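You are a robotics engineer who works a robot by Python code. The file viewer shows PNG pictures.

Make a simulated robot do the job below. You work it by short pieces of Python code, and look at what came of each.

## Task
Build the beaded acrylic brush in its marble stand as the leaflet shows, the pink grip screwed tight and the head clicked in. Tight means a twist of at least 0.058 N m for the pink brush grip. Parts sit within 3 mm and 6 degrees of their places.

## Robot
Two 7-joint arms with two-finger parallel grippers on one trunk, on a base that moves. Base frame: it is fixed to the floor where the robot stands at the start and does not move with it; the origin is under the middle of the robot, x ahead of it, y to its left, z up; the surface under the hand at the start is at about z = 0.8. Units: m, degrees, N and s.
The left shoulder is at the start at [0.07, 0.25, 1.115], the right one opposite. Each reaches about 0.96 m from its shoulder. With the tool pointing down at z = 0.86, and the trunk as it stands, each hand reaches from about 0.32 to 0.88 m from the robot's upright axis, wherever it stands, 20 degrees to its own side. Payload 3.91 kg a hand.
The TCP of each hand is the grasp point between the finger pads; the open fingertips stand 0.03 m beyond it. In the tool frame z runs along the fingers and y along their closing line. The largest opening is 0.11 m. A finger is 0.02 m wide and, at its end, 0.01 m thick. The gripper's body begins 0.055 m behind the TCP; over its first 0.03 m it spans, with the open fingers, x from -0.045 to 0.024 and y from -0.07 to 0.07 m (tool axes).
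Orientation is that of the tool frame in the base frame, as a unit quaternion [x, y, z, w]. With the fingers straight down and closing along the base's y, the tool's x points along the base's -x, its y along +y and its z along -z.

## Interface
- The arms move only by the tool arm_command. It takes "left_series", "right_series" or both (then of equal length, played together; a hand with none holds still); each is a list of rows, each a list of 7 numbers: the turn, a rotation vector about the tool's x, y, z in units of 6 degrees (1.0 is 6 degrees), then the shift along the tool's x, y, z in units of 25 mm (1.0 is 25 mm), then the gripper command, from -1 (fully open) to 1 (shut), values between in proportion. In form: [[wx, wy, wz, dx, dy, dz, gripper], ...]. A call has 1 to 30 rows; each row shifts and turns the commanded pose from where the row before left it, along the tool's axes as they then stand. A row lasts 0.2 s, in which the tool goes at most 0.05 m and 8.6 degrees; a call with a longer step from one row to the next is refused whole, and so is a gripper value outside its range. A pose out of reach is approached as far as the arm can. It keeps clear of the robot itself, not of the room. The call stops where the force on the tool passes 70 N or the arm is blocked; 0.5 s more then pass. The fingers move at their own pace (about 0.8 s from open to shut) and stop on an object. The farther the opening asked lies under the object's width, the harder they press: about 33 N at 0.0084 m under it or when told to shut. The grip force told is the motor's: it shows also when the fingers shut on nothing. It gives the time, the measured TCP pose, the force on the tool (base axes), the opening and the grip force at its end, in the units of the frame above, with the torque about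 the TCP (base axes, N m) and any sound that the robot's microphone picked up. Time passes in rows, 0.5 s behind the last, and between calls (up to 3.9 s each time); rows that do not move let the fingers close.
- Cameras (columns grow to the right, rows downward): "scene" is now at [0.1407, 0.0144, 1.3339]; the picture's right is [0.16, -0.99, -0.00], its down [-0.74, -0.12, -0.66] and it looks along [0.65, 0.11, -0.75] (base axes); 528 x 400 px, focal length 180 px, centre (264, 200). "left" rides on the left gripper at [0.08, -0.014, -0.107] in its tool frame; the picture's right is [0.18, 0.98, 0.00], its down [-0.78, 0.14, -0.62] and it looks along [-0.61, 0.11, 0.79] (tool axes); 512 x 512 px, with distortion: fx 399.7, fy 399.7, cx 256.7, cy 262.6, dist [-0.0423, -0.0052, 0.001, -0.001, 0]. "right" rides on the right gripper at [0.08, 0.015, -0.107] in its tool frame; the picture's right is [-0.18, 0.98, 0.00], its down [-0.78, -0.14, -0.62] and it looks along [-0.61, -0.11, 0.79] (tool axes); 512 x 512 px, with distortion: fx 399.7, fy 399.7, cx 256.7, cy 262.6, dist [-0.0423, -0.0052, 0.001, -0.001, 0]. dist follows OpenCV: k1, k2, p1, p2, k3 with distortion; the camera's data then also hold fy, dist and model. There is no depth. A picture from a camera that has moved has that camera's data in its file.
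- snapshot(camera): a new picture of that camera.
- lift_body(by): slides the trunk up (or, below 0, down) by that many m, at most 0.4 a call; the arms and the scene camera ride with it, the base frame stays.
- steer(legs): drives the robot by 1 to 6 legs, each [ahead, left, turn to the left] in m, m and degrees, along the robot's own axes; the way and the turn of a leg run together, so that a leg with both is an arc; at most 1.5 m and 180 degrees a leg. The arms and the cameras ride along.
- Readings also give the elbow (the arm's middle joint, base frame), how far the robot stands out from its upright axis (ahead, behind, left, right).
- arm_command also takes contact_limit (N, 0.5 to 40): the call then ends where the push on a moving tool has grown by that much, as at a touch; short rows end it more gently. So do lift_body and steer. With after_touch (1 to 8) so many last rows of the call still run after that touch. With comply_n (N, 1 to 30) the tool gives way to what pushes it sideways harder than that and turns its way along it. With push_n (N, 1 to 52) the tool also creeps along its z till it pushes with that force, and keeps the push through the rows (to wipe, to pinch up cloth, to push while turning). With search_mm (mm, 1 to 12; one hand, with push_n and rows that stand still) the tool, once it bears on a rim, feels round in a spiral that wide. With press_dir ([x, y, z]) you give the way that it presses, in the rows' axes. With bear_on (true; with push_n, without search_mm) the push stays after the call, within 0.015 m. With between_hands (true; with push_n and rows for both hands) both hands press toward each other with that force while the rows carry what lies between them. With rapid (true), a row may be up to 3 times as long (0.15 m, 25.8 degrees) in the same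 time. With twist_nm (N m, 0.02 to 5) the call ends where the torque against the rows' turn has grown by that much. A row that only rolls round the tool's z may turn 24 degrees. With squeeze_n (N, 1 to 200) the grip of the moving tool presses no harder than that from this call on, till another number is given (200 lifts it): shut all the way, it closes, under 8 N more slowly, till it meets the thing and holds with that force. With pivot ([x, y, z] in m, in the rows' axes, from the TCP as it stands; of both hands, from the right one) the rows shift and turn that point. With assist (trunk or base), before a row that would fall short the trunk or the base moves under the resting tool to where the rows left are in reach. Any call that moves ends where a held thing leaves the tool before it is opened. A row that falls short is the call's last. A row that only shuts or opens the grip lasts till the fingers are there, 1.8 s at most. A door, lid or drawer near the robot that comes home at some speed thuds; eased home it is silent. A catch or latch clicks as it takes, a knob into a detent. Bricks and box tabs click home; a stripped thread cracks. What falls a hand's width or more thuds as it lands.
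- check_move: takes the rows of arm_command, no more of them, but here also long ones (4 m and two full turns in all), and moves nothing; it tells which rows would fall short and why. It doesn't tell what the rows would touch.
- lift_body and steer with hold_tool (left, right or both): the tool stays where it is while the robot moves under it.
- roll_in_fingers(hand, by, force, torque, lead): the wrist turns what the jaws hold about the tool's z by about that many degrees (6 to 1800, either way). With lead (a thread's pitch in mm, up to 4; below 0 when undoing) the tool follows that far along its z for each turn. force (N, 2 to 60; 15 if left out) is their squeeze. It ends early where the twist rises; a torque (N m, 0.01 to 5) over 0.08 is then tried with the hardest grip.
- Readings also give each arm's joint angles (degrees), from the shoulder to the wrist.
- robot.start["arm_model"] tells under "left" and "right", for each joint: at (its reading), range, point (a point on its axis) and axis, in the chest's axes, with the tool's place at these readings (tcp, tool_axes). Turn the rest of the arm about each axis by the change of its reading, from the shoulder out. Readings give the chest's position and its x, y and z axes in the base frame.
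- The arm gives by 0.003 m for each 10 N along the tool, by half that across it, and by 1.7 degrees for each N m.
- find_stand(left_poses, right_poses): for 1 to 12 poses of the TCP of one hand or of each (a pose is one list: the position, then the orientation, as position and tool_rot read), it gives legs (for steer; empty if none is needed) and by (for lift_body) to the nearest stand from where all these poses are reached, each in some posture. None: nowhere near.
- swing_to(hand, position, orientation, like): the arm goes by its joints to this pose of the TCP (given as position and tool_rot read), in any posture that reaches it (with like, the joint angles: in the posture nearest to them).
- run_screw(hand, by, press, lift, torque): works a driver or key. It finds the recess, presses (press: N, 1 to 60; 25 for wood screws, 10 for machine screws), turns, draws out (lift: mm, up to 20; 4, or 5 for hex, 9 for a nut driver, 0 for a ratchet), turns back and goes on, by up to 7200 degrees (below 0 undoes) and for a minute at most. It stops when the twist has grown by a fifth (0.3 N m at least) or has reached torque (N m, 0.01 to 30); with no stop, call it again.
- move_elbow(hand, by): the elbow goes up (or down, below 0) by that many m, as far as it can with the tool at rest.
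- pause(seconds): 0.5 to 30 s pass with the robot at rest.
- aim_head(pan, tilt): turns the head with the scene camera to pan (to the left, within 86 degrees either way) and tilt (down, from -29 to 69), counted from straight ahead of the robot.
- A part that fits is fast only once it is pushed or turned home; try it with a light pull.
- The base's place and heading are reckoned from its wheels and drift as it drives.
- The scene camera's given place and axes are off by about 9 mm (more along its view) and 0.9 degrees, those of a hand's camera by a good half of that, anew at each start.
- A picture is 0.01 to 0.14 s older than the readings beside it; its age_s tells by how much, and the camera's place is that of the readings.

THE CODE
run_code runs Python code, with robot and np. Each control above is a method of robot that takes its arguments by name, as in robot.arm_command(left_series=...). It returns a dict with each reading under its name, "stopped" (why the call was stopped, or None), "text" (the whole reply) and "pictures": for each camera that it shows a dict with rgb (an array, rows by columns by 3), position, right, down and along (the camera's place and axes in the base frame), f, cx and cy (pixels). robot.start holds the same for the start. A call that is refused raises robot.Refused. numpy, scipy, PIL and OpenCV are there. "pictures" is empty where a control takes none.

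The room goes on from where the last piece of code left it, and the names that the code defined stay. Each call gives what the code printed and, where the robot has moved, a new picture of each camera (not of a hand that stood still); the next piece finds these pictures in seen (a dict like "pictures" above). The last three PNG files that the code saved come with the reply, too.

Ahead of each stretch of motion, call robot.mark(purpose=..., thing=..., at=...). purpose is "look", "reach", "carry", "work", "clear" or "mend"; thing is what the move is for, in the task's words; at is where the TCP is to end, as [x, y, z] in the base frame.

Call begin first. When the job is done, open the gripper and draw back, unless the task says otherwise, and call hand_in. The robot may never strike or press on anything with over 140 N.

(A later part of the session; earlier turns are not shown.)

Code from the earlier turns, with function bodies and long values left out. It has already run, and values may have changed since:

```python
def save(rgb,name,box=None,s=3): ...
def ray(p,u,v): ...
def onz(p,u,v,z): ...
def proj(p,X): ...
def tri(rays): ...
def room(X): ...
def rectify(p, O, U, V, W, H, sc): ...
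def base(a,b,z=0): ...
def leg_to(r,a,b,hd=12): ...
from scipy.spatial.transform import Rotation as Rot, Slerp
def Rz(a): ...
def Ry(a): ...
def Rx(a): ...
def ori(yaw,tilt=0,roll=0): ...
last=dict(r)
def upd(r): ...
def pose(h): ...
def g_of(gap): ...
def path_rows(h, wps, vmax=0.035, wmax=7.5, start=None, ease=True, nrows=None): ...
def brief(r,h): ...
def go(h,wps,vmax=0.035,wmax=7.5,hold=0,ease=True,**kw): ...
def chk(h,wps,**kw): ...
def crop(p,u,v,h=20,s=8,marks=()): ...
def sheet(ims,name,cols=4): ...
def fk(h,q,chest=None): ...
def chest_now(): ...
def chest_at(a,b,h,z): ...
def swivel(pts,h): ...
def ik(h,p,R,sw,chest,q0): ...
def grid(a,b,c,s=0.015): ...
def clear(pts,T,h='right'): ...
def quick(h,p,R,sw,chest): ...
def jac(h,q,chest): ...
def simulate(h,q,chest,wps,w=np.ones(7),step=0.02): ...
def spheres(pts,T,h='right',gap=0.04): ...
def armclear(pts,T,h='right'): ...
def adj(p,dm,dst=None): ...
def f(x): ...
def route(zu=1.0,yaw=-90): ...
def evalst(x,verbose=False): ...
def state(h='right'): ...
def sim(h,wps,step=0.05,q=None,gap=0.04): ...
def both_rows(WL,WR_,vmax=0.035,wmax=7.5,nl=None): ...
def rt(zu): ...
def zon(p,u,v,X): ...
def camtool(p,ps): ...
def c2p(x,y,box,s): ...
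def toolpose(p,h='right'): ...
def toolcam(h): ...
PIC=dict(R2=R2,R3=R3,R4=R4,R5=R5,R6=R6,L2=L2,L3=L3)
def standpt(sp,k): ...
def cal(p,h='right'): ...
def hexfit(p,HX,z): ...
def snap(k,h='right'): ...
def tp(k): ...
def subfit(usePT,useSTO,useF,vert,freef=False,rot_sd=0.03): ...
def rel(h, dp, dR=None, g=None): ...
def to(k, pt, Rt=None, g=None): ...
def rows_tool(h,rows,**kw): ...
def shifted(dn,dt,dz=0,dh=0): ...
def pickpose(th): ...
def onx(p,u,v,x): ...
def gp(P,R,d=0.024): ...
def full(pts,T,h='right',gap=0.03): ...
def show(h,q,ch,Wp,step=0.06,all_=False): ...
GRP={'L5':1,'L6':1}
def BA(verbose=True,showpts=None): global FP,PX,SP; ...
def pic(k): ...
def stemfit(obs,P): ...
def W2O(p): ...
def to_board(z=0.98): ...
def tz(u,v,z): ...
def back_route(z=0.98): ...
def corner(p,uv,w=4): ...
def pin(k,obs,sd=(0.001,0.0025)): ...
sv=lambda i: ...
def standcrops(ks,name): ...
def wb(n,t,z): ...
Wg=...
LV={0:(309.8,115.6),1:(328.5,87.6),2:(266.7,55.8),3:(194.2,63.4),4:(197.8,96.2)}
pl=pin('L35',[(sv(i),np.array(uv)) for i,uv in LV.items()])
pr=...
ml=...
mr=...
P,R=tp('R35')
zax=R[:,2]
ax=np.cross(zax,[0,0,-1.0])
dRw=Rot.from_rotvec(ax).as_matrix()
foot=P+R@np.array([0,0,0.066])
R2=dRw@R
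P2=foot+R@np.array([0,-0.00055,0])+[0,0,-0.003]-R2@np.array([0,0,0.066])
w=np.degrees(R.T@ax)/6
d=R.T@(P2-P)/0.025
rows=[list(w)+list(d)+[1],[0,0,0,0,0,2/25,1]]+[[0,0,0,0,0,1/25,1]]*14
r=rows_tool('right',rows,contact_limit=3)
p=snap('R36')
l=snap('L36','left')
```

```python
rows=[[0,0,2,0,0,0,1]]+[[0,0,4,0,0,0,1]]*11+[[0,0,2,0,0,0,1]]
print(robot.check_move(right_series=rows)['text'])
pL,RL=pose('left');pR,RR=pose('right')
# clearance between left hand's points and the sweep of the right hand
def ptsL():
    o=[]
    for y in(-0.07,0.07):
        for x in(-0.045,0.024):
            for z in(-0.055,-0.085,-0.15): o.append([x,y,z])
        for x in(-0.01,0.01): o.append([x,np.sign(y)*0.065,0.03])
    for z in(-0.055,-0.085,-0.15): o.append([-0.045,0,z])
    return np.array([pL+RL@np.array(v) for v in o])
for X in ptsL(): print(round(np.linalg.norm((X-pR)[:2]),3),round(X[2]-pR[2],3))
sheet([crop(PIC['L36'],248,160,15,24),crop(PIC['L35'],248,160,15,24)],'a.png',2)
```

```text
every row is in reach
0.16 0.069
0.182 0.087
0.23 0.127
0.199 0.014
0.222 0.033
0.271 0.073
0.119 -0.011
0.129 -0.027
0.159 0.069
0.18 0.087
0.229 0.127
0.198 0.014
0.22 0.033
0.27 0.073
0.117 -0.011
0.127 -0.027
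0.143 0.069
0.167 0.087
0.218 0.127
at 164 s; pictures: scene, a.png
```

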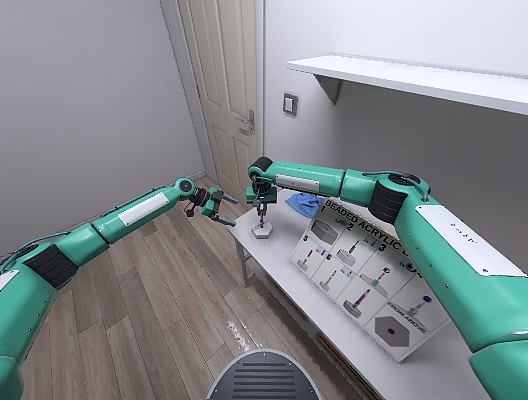

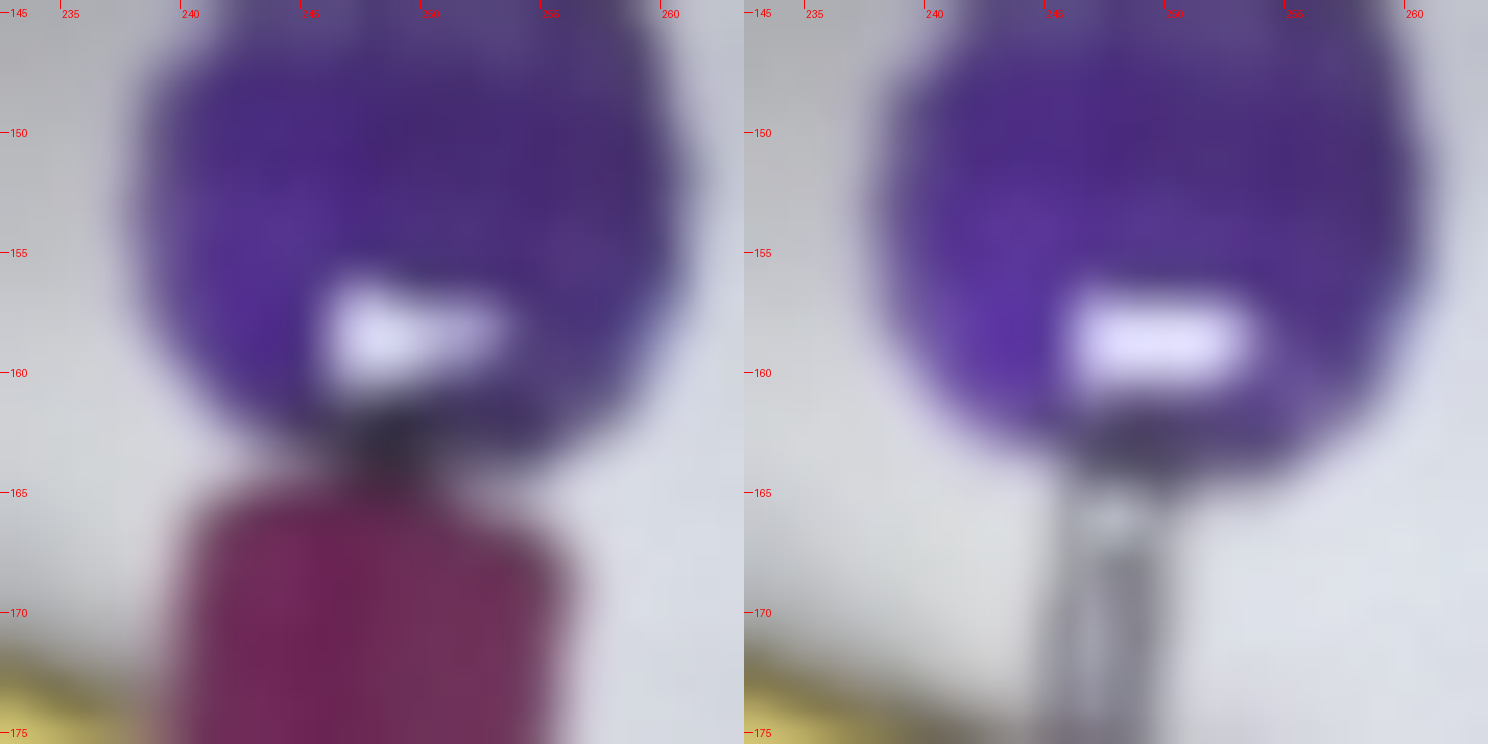

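```python
robot.mark(purpose='work',thing='pink grip',at=[float(v) for v in pose('right')[0]+[0,0,-0.002]])
rows=[[0,0,1.5,0,0,0,1]]+[[0,0,3,0,0,0,1]]*14+[[0,0,1.5,0,0,0,1]]
r=rows_tool('right',rows,push_n=4,twist_nm=0.05)
print(r['text'])
p=snap('R37');GRP['R37']=2
l=snap('L37','left');GRP['L37']=2
print(toolpose(p,'right'))
sheet([crop(p,256,170,60,7),crop(l,246,180,60,7)],'a.png',2)
sheet([crop(PIC['L36'],248,160,15,24),crop(l,248,160,15,24)],'b.png',2)
```

```text
right stopped: None | room [0.4725 0.1657 0.9498] | zaxis [-0.0036  0.0018 -1.    ] yaxis [-0.6445 -0.7646  0.001 ] | F [-0.5, 0.1, 4.7] M [-0.03, 0.03, 0.03] gap 0.0113 gf 21.7 
  joints [71.1, 9.4, -79.7, 70.9, -109.9, 90.1, 148.8] elbow [ 0.5702 -0.1952  1.1471]
   right joints allow a turn about the tool's z of [50.0, -320.0]
clock: 168.0
left_position: [0.313, 0.3162, 0.9497]
left_tool_rot: [0.206, 0.875, -0.101, 0.426]
left_wrist_force: [-0.9, 0.0, 0.3]
left_moment: [-0.03, -0.02, -0.01]
left_finger_gap: 0.1075
left_grip_force: 0.1
left_joint angles: [54.8, 41.1, -65.4, 83.0, 110.5, -57.6, -66.0]
left_elbow: [-0.1553, 0.216, 1.0996]
right_position: [0.4277, 0.2603, 0.9498]
right_tool_rot: [0.97, -0.243, -0.002, 0.0]
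right_wrist_force: [-0.5, 0.1, 4.7]
right_moment: [-0.03, 0.03, 0.03]
right_finger_gap: 0.0113
right_grip_force: 21.7
right_joint angles: [71.1, 9.4, -79.7, 70.9, -109.9, 90.1, 148.8]
right_elbow: [0.5983, -0.0724, 1.1471]
right joints allow a turn about the tool's z of: [50.0, -320.0]
trunk travel left (down, up): [-0.708, 0.232]
robot x, y, heading: [0.1224, -0.3172, 61.1]
stands out: [0.717, 0.29, 0.585, 0.373]
chest position: [0.1231, -0.3135, 1.2727]
chest axes: [[0.4869, 0.8735, -0.0042], [-0.8735, 0.4869, -0.001], [0.0011, 0.0042, 1.0]]
head pan, tilt: [0.1, 45.0]
(array([0.4273, 0.26  , 0.9497]), array([[ 0.881 , -0.473 , -0.0045],
       [-0.473 , -0.8811,  0.0011],
       [-0.0045,  0.0011, -1.    ]]))
at 168 s; pictures: scene, right, a.png, b.png
```

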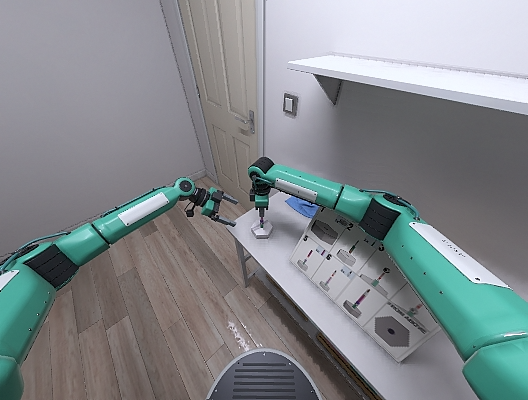

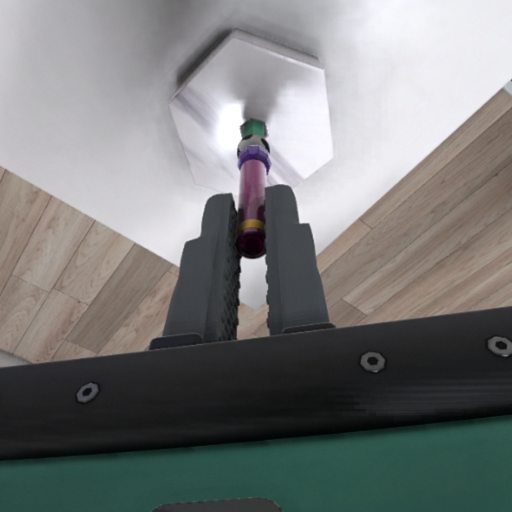

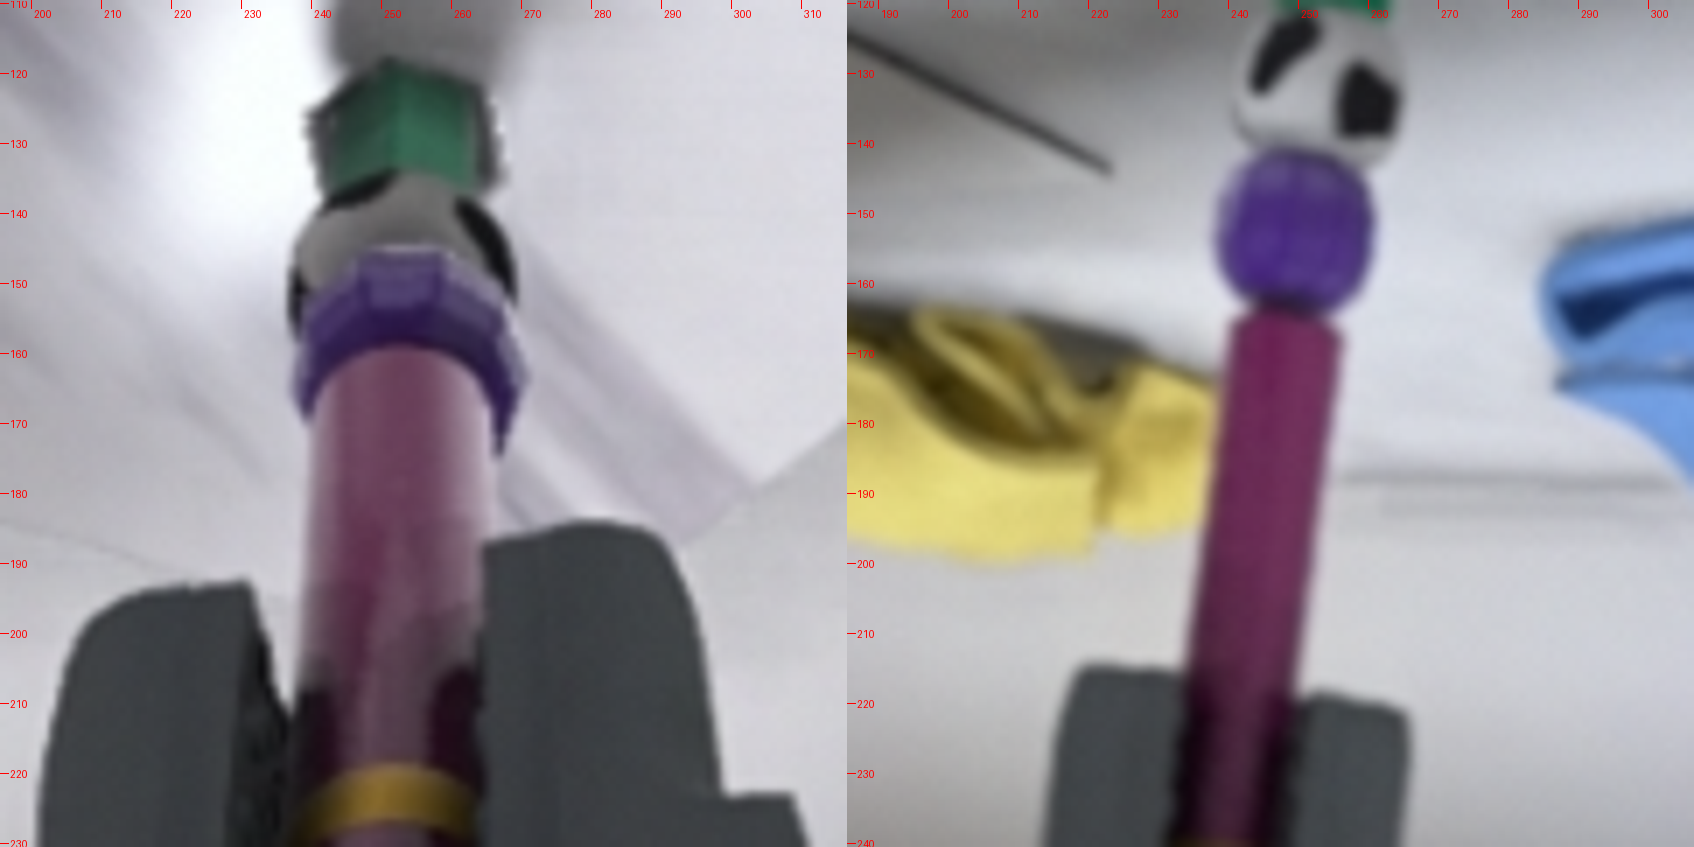

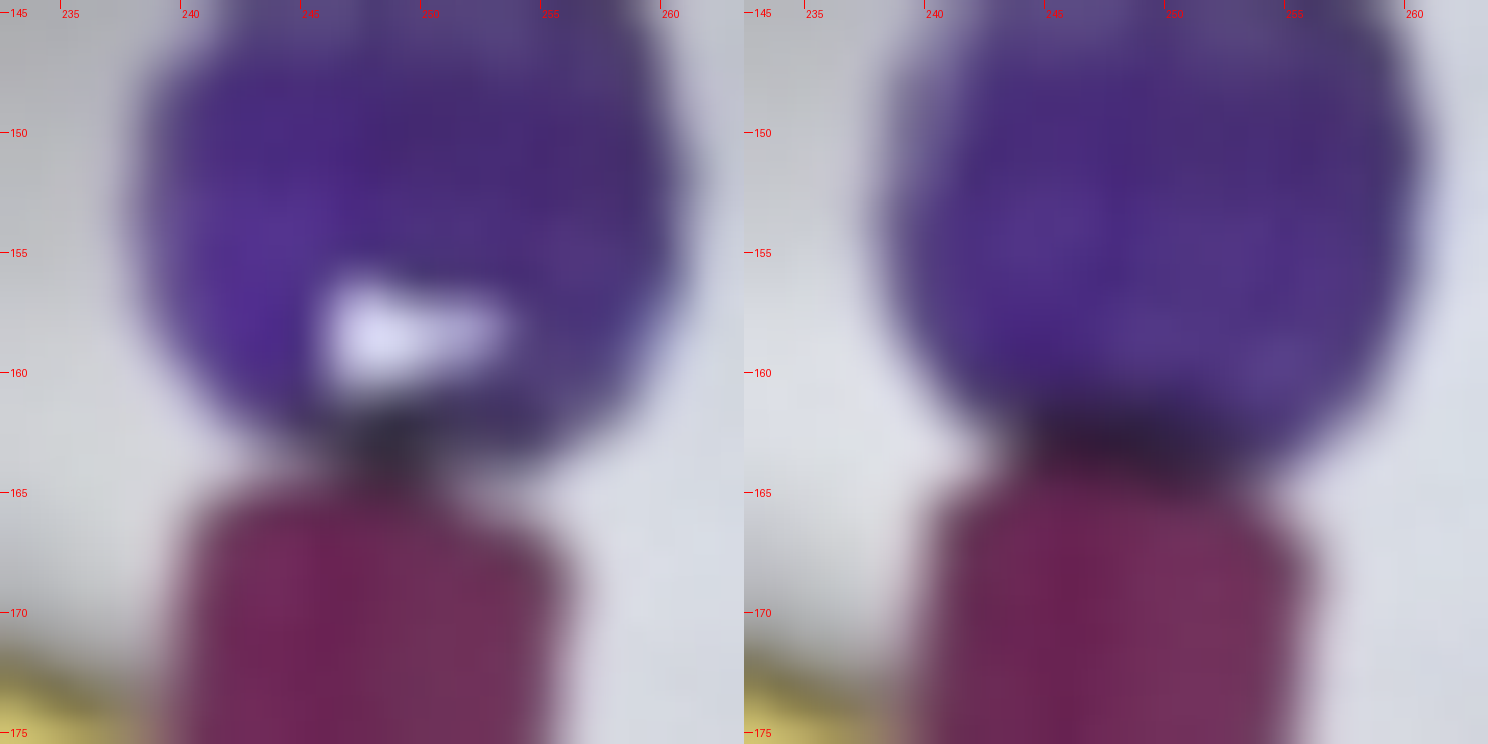

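```python
state('right')
pts,T=fk('right',last['right_joint angles'],chest_now());print(full(pts,T,'right'))
import cv2
def shift(a,b,box):
    A=cv2.cvtColor(a['rgb'].astype(np.uint8),cv2.COLOR_RGB2GRAY).astype(np.float32);B=cv2.cvtColor(b['rgb'].astype(np.uint8),cv2.COLOR_RGB2GRAY).astype(np.float32)
    u0,v0,u1,v1=box;W=np.float32([[1,0,u0],[0,1,v0]])
    cc,W=cv2.findTransformECC(A[v0:v1,u0:u1],B,W,cv2.MOTION_TRANSLATION,(3,100,1e-6),None,1)
    return np.round([W[0,2]-u0,W[1,2]-v0,cc],2)
for box in [(180,45,340,110),(236,164,260,178),(270,130,330,200)]: print(box,shift(PIC['L36'],PIC['L37'],box))
```

```text
right swivel -16.3 elbow [ 0.5702 -0.1933  1.1475] {'leaf': 0.031, 'shelf': 0.188, 'wall': 0.274, 'brk': 0.263, 'lamp': 0.453, 'table': 0.12}
{'leaf': 30, 'shelf': 188, 'wall': 273, 'brk': 263, 'table': 194}
(180, 45, 340, 110) [-0.24  0.15  0.97]
(236, 164, 260, 178) [-0.05 -0.09  0.99]
(270, 130, 330, 200) [-0.1   0.14  1.  ]
at 168 s; pictures: none, as the robot has not moved
```

```python
def wrench(n=20,h='right'):
    F=[];Mo=[]
    for i in range(n):
        r=robot.snapshot(camera=h)
        F.append(r[h+'_wrist_force']);Mo.append(r[h+'_moment'])
    F=np.array(F);Mo=np.array(Mo)
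    print('clock',r['clock'],'F',F.mean(0).round(2),'+-',(F.std(0)/n**.5).round(2),'M',Mo.mean(0).round(4),'+-',(Mo.std(0)/n**.5).round(4))
    return F,Mo
r=robot.snapshot(camera='right');print(r.keys())
if 'right_moment' in r:
    F,Mo=wrench(12);print(Mo.T)
```

```text
dict_keys(['stopped', 'text', 'taken', 'pictures'])
at 168 s; pictures: none, as the robot has not moved
```

```python
r=robot.check_move(right_series=[[0,0,-1,0,0,0,1]]);print(r.keys());print(r['text'])
print(open('now.json').read()[:600] if False else '')
```

```text
dict_keys(['stopped', 'text', 'every row is in reach', 'pictures'])
every row is in reach
at 168 s; pictures: scene
```

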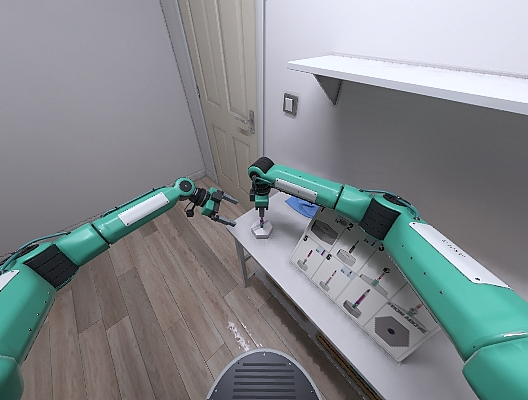

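```python
go_=g_of(0.0205)
rows=[[0,0,0,0,0,0,go_],[0,0,-2,0,0,0,go_]]+[[0,0,-4,0,0,0,go_]]*10+[[0,0,-3,0,0,0,go_],[0,0,-1,0,0,0,go_]]
rows[0]=[0,0,0,0,0,0,go_]
r=rows_tool('right',rows)
state('right')
p=snap('R38');GRP['R38']=2
l=snap('L38','left');GRP['L38']=2
print(toolpose(p,'right'))
sheet([crop(p,256,200,70,6),crop(l,246,180,70,6)],'a.png',2)
sheet([crop(PIC['L37'],248,160,15,24),crop(l,248,160,15,24)],'b.png',2)
```

```text
right stopped: None | room [0.472  0.1656 0.9478] | zaxis [-0.0048 -0.0041 -1.    ] yaxis [-0.8289  0.5594  0.0017] | F [0.2, 0.2, 0.8] M [0.01, 0.01, 0.0] gap 0.0199 gf 0.2 
  joints [80.4, 9.6, -95.2, 70.5, -96.7, 80.5, -125.2] elbow [ 0.5849 -0.1868  1.2051]
   right joints allow a turn about the tool's z of [300.0, -40.0]
right swivel 0.4 elbow [ 0.5807 -0.183   1.2046] {'leaf': 0.081, 'shelf': 0.132, 'wall': 0.263, 'brk': 0.264, 'lamp': 0.453, 'table': 0.118}
(array([0.4275, 0.2607, 0.9481]), array([[-0.3748, -0.9271, -0.0019],
       [-0.9271,  0.3748, -0.0058],
       [ 0.006 , -0.0004, -1.    ]]))
at 172 s; pictures: scene, right, a.png, b.png
```

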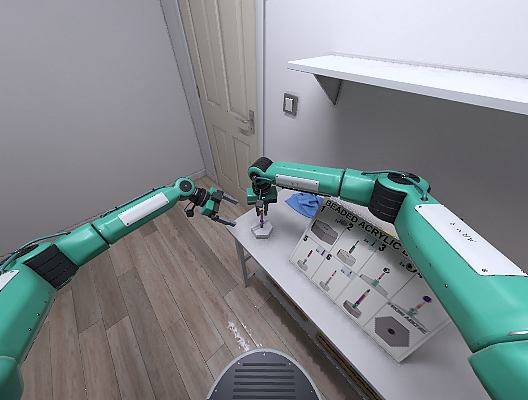

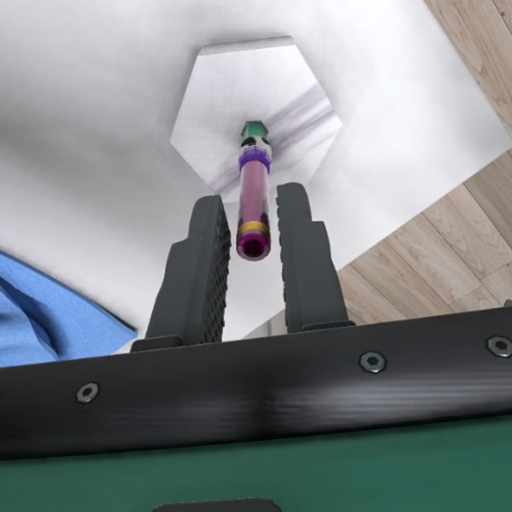

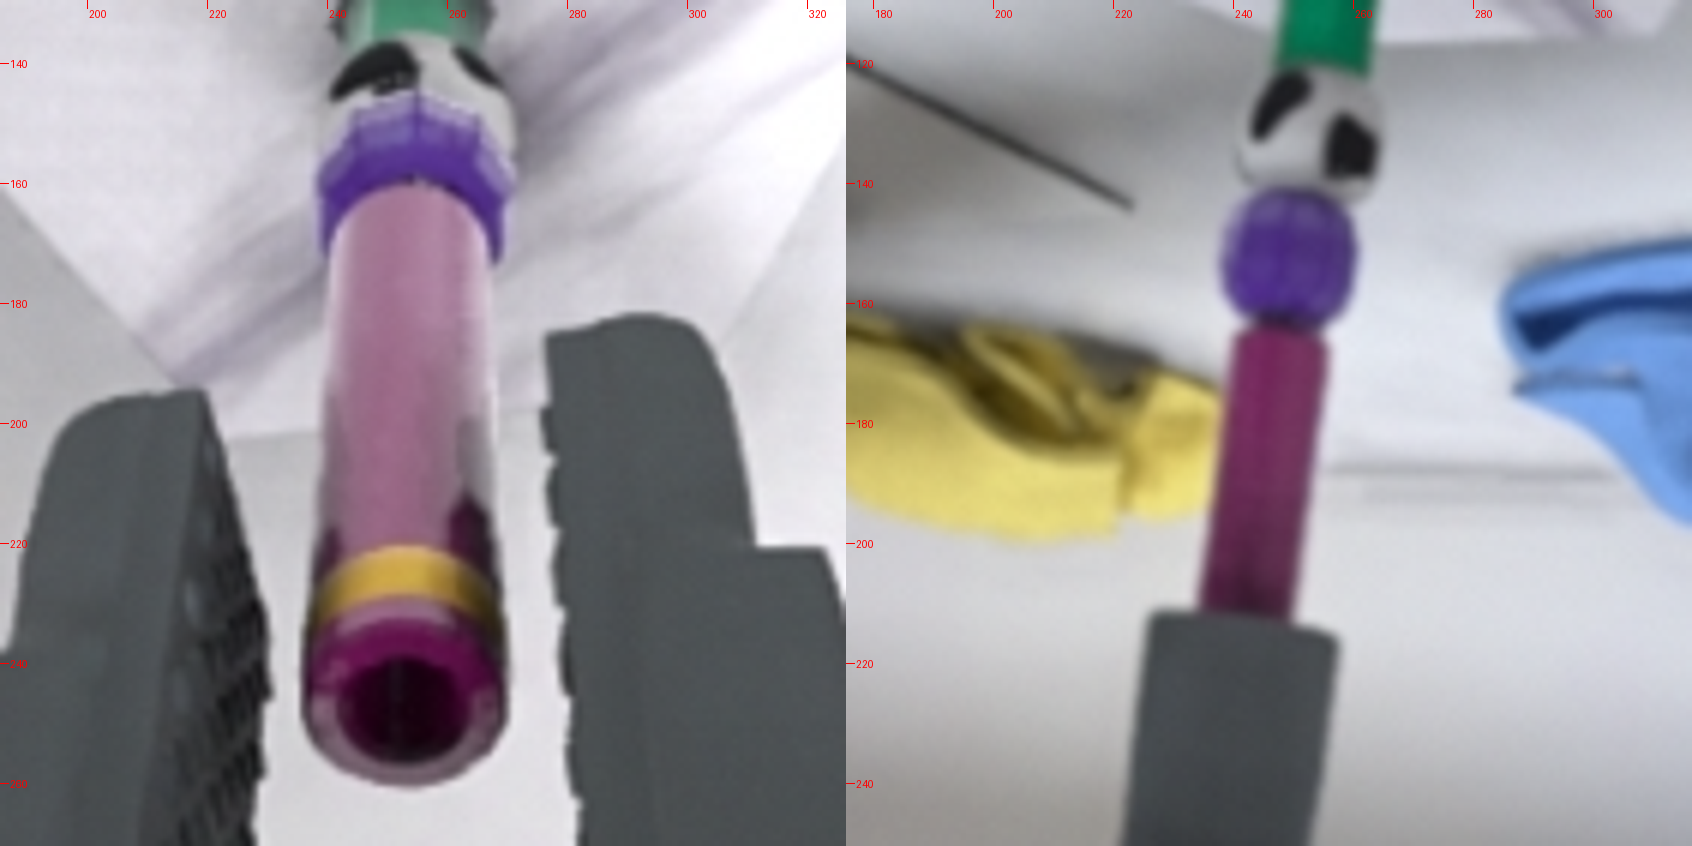

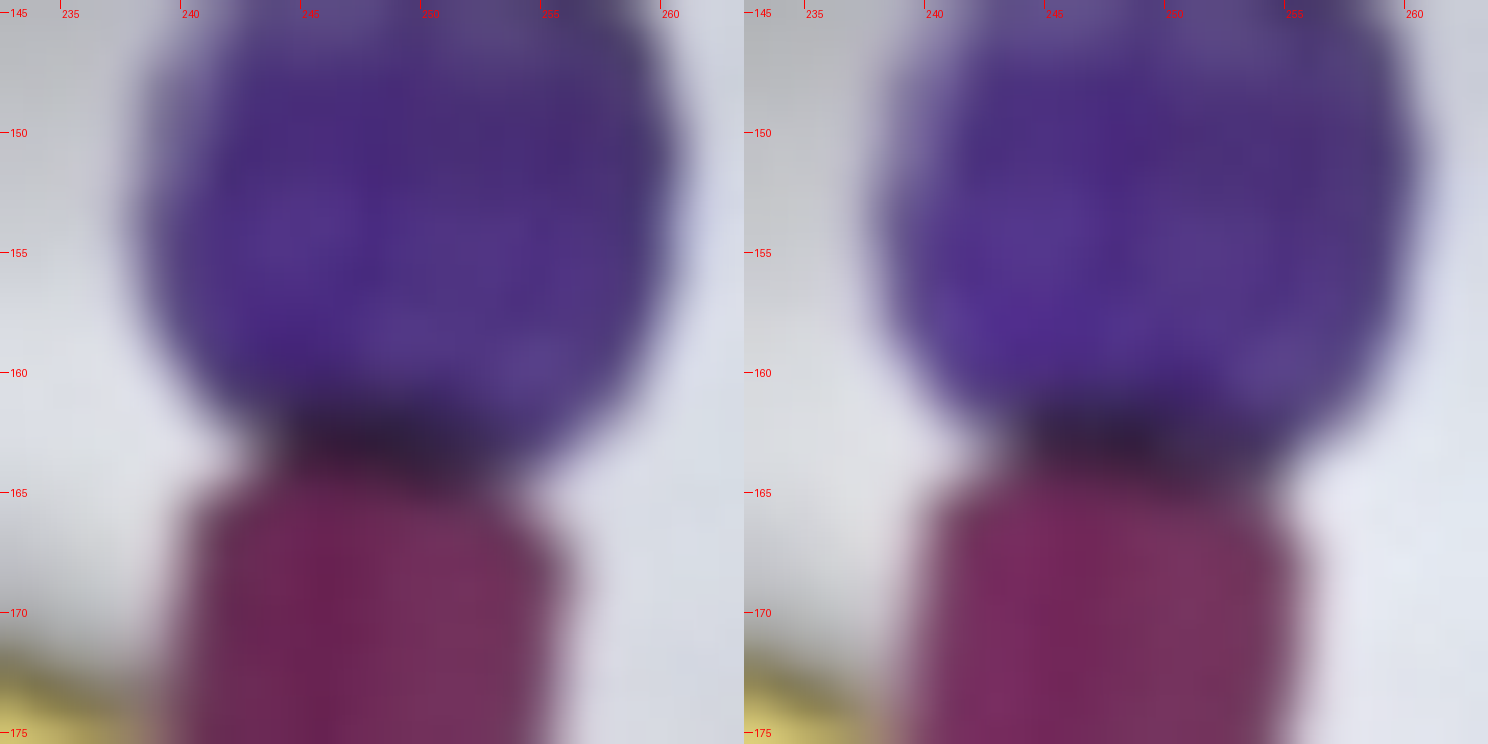

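```python
def regrip(dx=0,dy=0,dz=-1.5,sq=20):
    return rows_tool('right',[[0,0,0,dx/25,dy/25,dz/25,g_of(0.016)],[0,0,0,0,0,0,1]],squeeze_n=sq)
def look(n):
    p=snap('R%d'%n);GRP['R%d'%n]=2;l=snap('L%d'%n,'left');GRP['L%d'%n]=2
    print(toolpose(p,'right')[0],'stand shift',shift(PIC['L36'],l,(180,45,340,110)))
    sheet([crop(p,256,180,80,4),crop(l,256,130,80,4),crop(l,248,160,15,20)],'a.png',3)
print(tz(253.0,247.4,0.0055))
regrip(0,0.4)
rows=[[0,0,1,0,0,0,1]]+[[0,0,2,0,0,0,1]]*18+[[0,0,1,0,0,0,1]]
r=rows_tool('right',rows,push_n=6,twist_nm=0.04)
state('right');look(39)
```

```text
[0.2146 0.6275 5.5   ]
right stopped: None | room [0.4721 0.1648 0.9503] | zaxis [-0.0019 -0.0008 -1.    ] yaxis [-0.8298  0.558   0.0011] | F [0.4, 0.2, 1.1] M [-0.02, 0.03, 0.0] gap 0.0112 gf 19.7 
  joints [80.5, 9.9, -95.2, 71.1, -96.9, 80.3, -125.0] elbow [ 0.5821 -0.1865  1.2038]
   right joints allow a turn about the tool's z of [300.0, -40.0]
right stopped: None | room [0.471  0.165  0.9506] | zaxis [-0.0021 -0.0019 -1.    ] yaxis [ 0.1417 -0.9899  0.0016] | F [-0.5, 0.1, 5.0] M [0.05, -0.04, 0.01] gap 0.0112 gf 19.5 
  joints [74.2, 9.6, -84.9, 70.7, -105.7, 87.0, 101.4] elbow [ 0.5749 -0.1919  1.1684]
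   right joints allow a turn about the tool's z of [70.0, -270.0]
right swivel -10.7 elbow [ 0.576  -0.1915  1.1666] {'leaf': 0.046, 'shelf': 0.169, 'wall': 0.268, 'brk': 0.263, 'lamp': 0.451, 'table': 0.119}
[0.4275 0.2604 0.9501] stand shift [0.34 0.14 0.97]
at 177 s; pictures: scene, right, a.png
```

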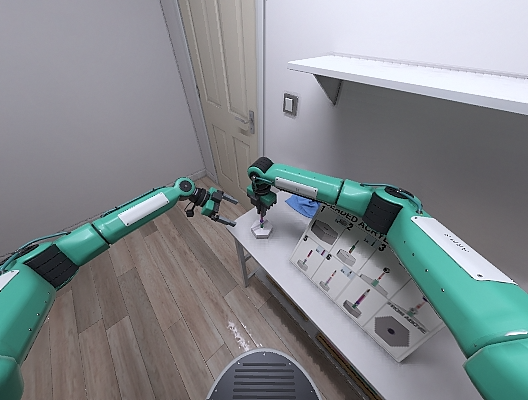

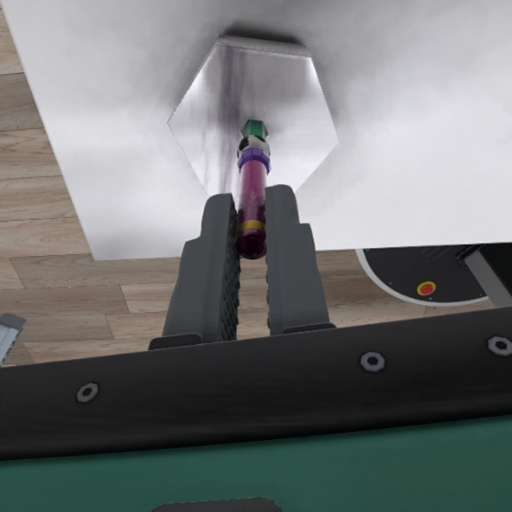

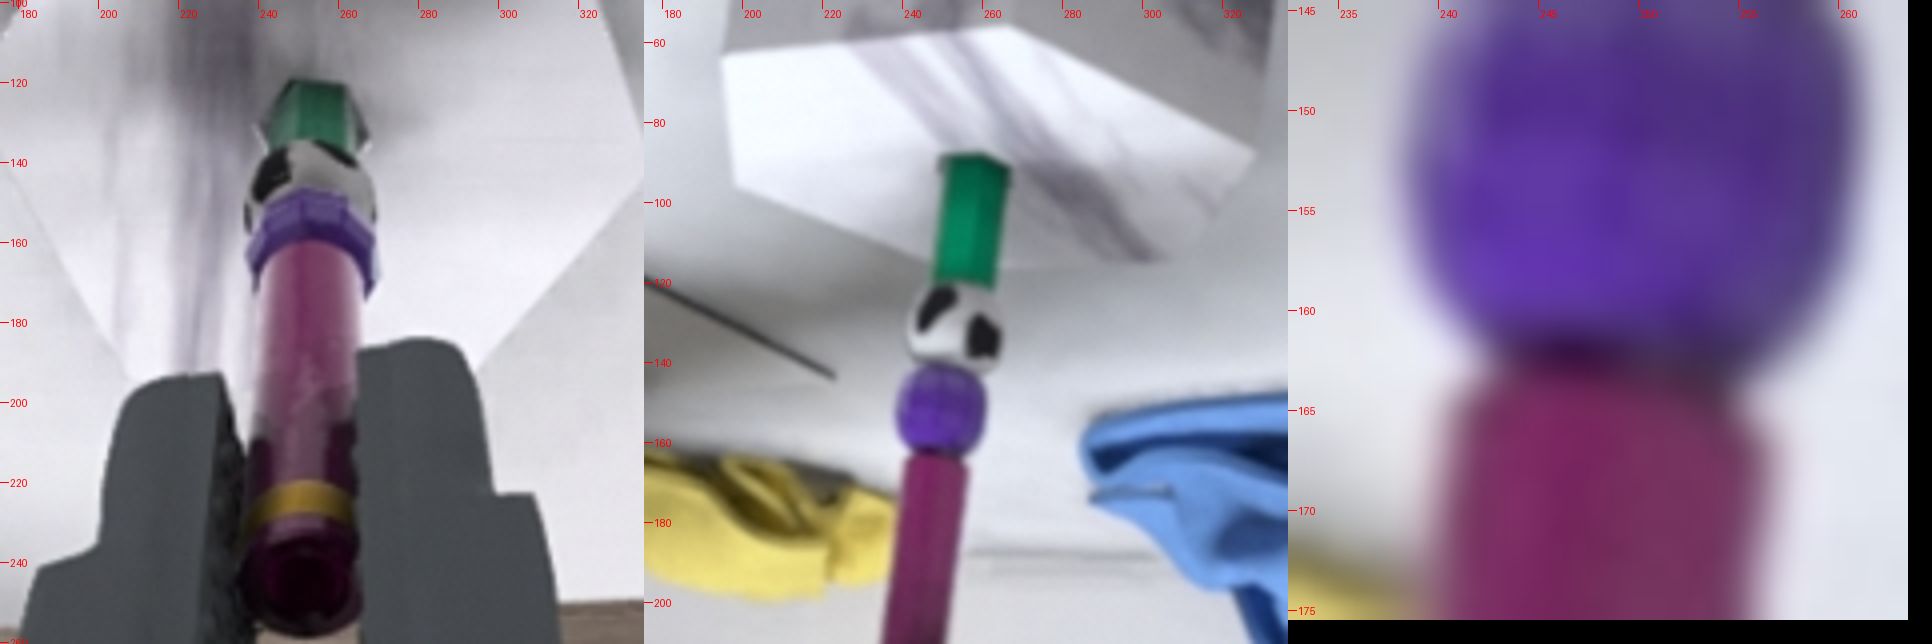

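```python
def windback(deg,dz=-1.5):
    g=g_of(0.0205);n=int(np.ceil((deg-24)/24));s=(deg-24)/n/6
    return rows_tool('right',[[0,0,0,0,0,0,g],[0,0,-2,0,0,0,g]]+[[0,0,-s,0,0,0,g]]*n+[[0,0,-2,0,0,0,g]])
windback(228)
p=snap('R40');GRP['R40']=2
sheet([crop(p,253,235,40,10)],'b.png')
regrip(0,0,-1.8,17)
rows=[[0,0,8/6,0,0,0,1]]*28
r=rows_tool('right',rows,push_n=6,twist_nm=0.04)
print([x for x in r['text'].split('\n') if not x.startswith(('left','right_','robot','chest','head','trunk','stands'))])
state('right');look(41)
```

```text
right stopped: None | room [0.4707 0.1646 0.9455] | zaxis [-0.0045  0.0004 -1.    ] yaxis [-0.8304  0.5571  0.0039] | F [0.0, 0.3, -0.1] M [-0.03, 0.01, 0.05] gap 0.0201 gf 0.0 
  joints [80.5, 9.7, -95.8, 70.8, -96.4, 79.8, -125.2] elbow [ 0.5823 -0.1841  1.2074]
   right joints allow a turn about the tool's z of [300.0, -40.0]
right stopped: None | room [0.4717 0.1655 0.9486] | zaxis [-0.0022 -0.0052 -1.    ] yaxis [-0.8298  0.558  -0.0011] | F [1.2, -0.4, 0.9] M [0.01, -0.02, 0.01] gap 0.0115 gf 14.6 
  joints [80.7, 9.6, -95.7, 70.7, -96.2, 80.2, -125.3] elbow [ 0.5811 -0.1853  1.2085]
   right joints allow a turn about the tool's z of [300.0, -40.0]
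right stopped: None | room [0.4722 0.1657 0.9476] | zaxis [-0.002 -0.002 -1.   ] yaxis [ 0.2062 -0.9785  0.0015] | F [-0.9, -0.4, 6.4] M [-0.03, 0.05, 0.0] gap 0.0115 gf 14.6 
  joints [74.7, 9.7, -86.0, 70.4, -104.6, 86.1, 97.6] elbow [ 0.5768 -0.1928  1.1702]
   right joints allow a turn about the tool's z of [80.0, -270.0]
['clock: 188.2', "right joints allow a turn about the tool's z of: [80.0, -270.0]"]
right swivel -9.6 elbow [ 0.5758 -0.1915  1.1696] {'leaf': 0.049, 'shelf': 0.166, 'wall': 0.268, 'brk': 0.264, 'lamp': 0.452, 'table': 0.117}
[0.4274 0.2599 0.9483] stand shift [0.55 0.16 0.98]
at 188 s; pictures: scene, right, b.png, a.png
```

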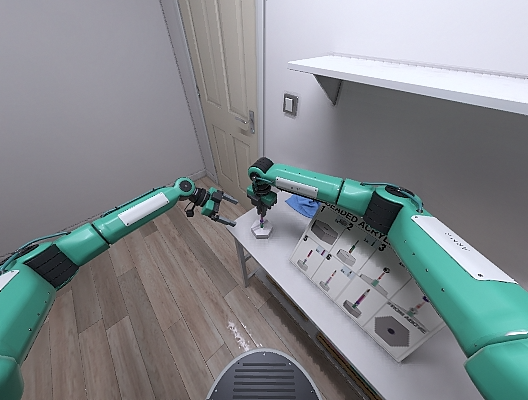

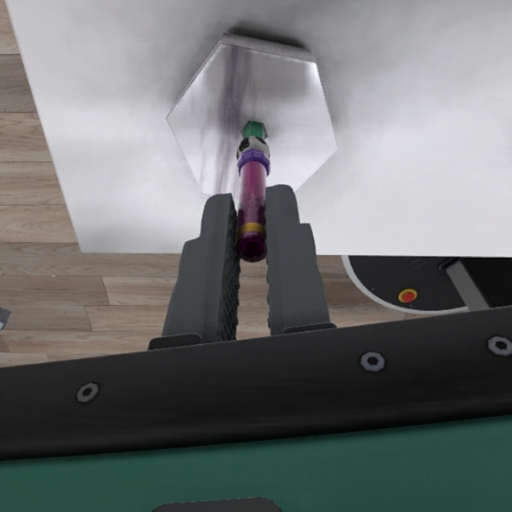

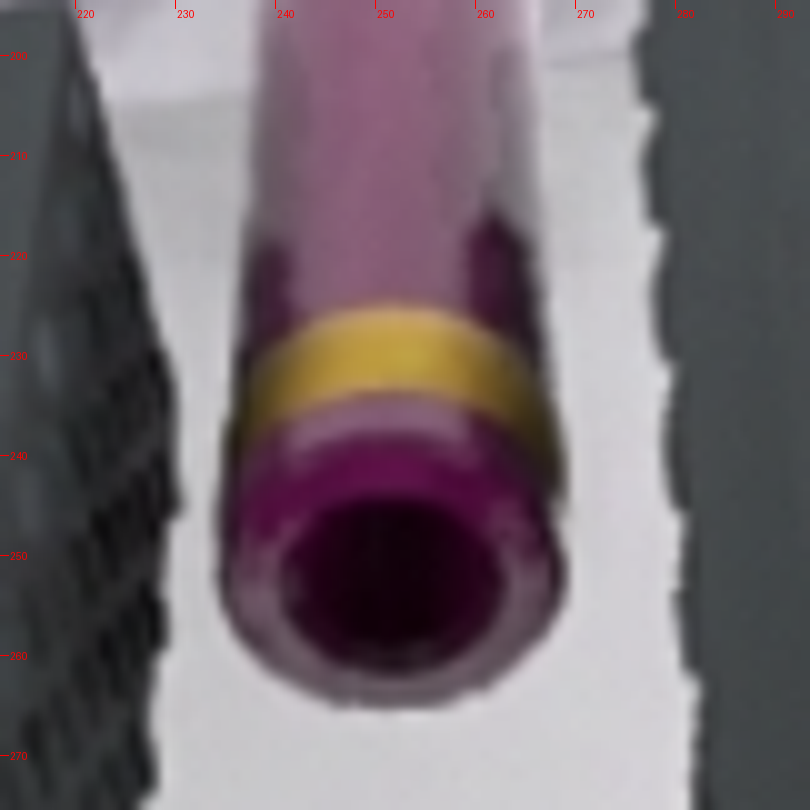

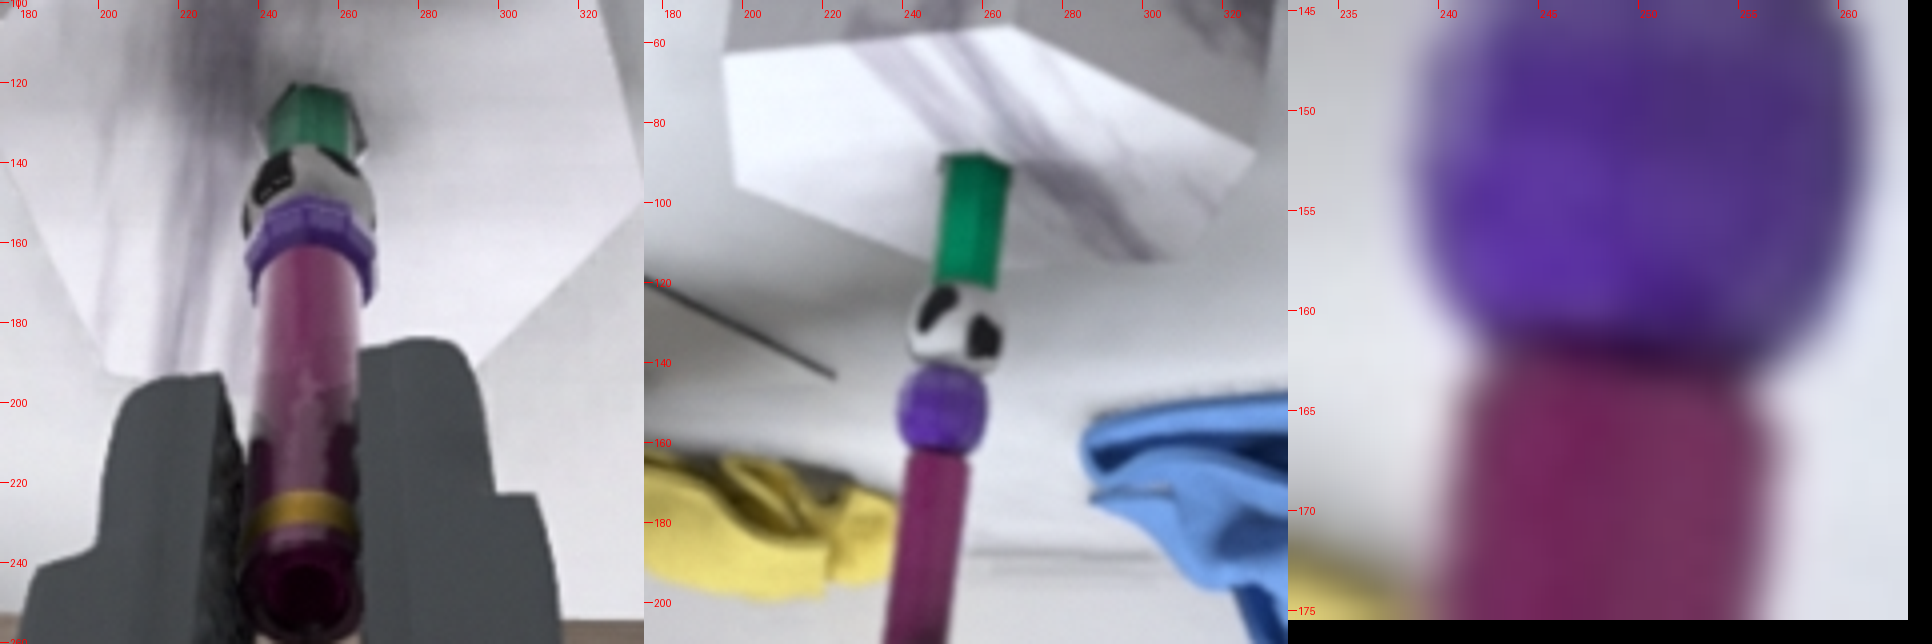

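```python
windback(224)
regrip(0,0,-2.8,17)
rows=[[0,0,8/6,0,0,0,1]]*28
r=rows_tool('right',rows,push_n=6,twist_nm=0.04)
print([x for x in r['text'].split('\n') if not x.startswith(('left','right_','robot','chest','head','trunk','stands'))])
state('right');look(42)
```

```text
right stopped: None | room [0.4711 0.1659 0.9436] | zaxis [-0.004 -0.006 -1.   ] yaxis [-0.8329  0.5534  0.0001] | F [-0.2, 0.9, 0.9] M [-0.02, 0.01, -0.03] gap 0.0203 gf 0.1 
  joints [80.6, 9.5, -96.2, 70.3, -96.1, 79.6, -125.6] elbow [ 0.5788 -0.1828  1.2062]
   right joints allow a turn about the tool's z of [300.0, -40.0]
right stopped: None | room [0.4726 0.1666 0.9469] | zaxis [-0.0056 -0.0022 -1.    ] yaxis [-0.8273  0.5617  0.0033] | F [0.1, -0.5, 0.2] M [-0.03, -0.01, -0.04] gap 0.0115 gf 13.9 
  joints [80.8, 9.6, -96.0, 70.6, -96.0, 79.8, -125.1] elbow [ 0.583  -0.1848  1.204 ]
   right joints allow a turn about the tool's z of [300.0, -40.0]
right stopped: None | room [0.473  0.1662 0.9462] | zaxis [-0.006  0.002 -1.   ] yaxis [ 0.2039 -0.979  -0.0032] | F [0.1, -0.7, 6.9] M [-0.12, -0.08, 0.03] gap 0.0115 gf 14.6 
  joints [74.9, 9.7, -86.5, 70.4, -104.3, 85.6, 97.7] elbow [ 0.5768 -0.1918  1.1711]
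   right joints allow a turn about the tool's z of [80.0, -270.0]
['clock: 199.2', "right joints allow a turn about the tool's z of: [80.0, -270.0]"]
right swivel -9.1 elbow [ 0.5758 -0.1908  1.1723] {'leaf': 0.051, 'shelf': 0.164, 'wall': 0.268, 'brk': 0.264, 'lamp': 0.452, 'table': 0.117}
[0.4272 0.2601 0.9464] stand shift [0.7  0.1  0.97]
at 199 s; pictures: scene, a.png
```

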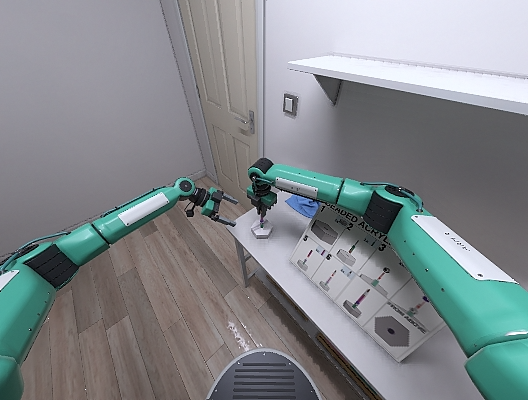

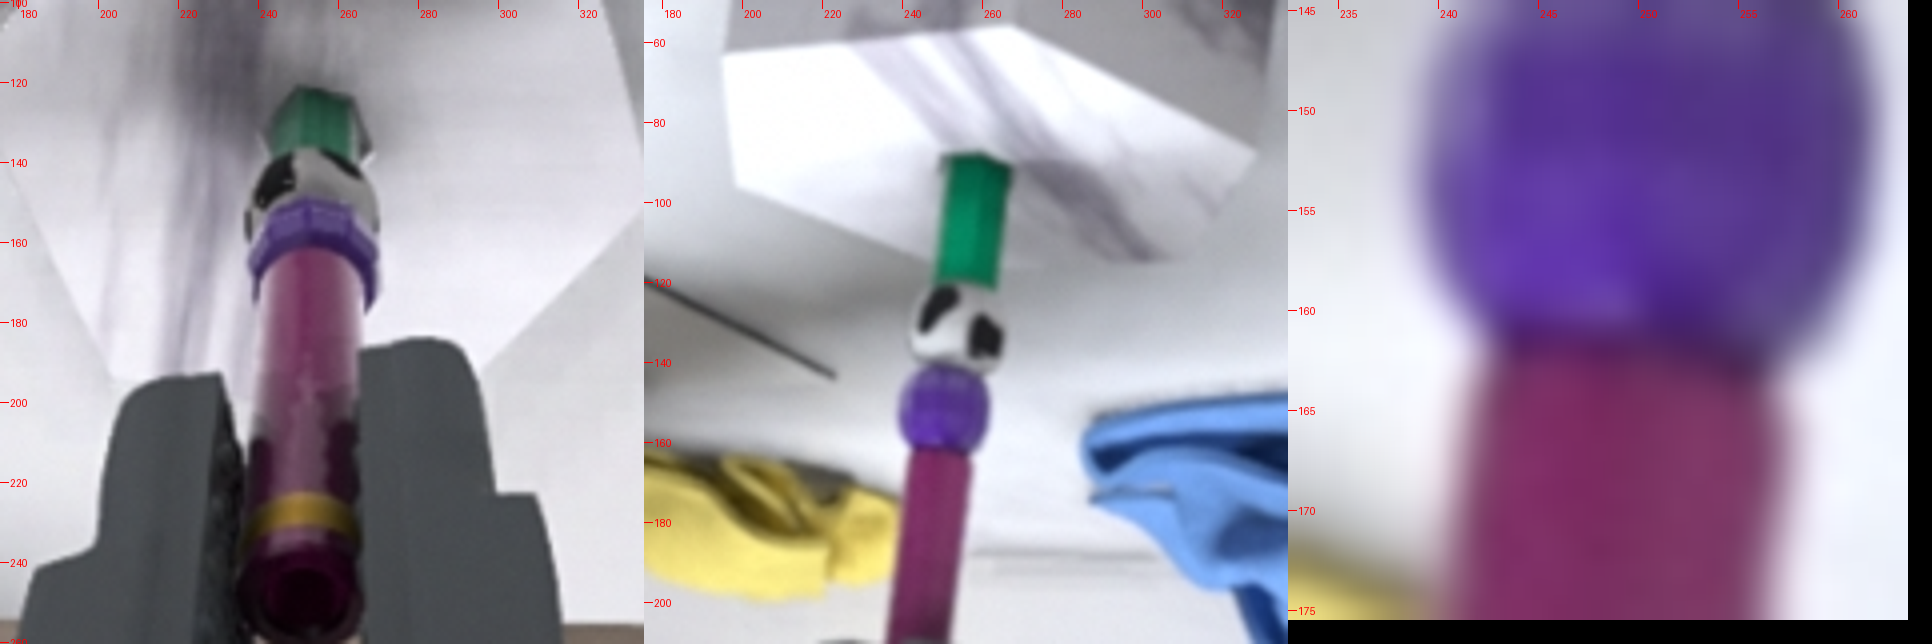

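```python
windback(224)
p=snap('R43');GRP['R43']=2;l=snap('L43','left');GRP['L43']=2
print(toolpose(p,'right'))
sheet([crop(p,253,210,60,7),crop(l,246,195,60,7)],'a.png',2)
sheet([crop(p,252,252,22,14),crop(l,240,215,22,14),crop(l,248,160,22,14)],'b.png',3)
```

```text
right stopped: None | room [0.4712 0.1646 0.9431] | zaxis [-0.0011 -0.0026 -1.    ] yaxis [-0.8298  0.558  -0.0005] | F [-0.2, -0.6, 0.3] M [0.01, -0.03, 0.01] gap 0.0205 gf 0.1 
  joints [80.7, 9.4, -96.5, 70.3, -96.1, 79.5, -125.1] elbow [ 0.5831 -0.1841  1.2049]
   right joints allow a turn about the tool's z of [300.0, -40.0]
(array([0.4261, 0.2596, 0.9429]), array([[-0.3739, -0.9274,  0.0015],
       [-0.9274,  0.3739, -0.0048],
       [ 0.0039, -0.0032, -1.    ]]))
at 203 s; pictures: scene, right, a.png, b.png
```

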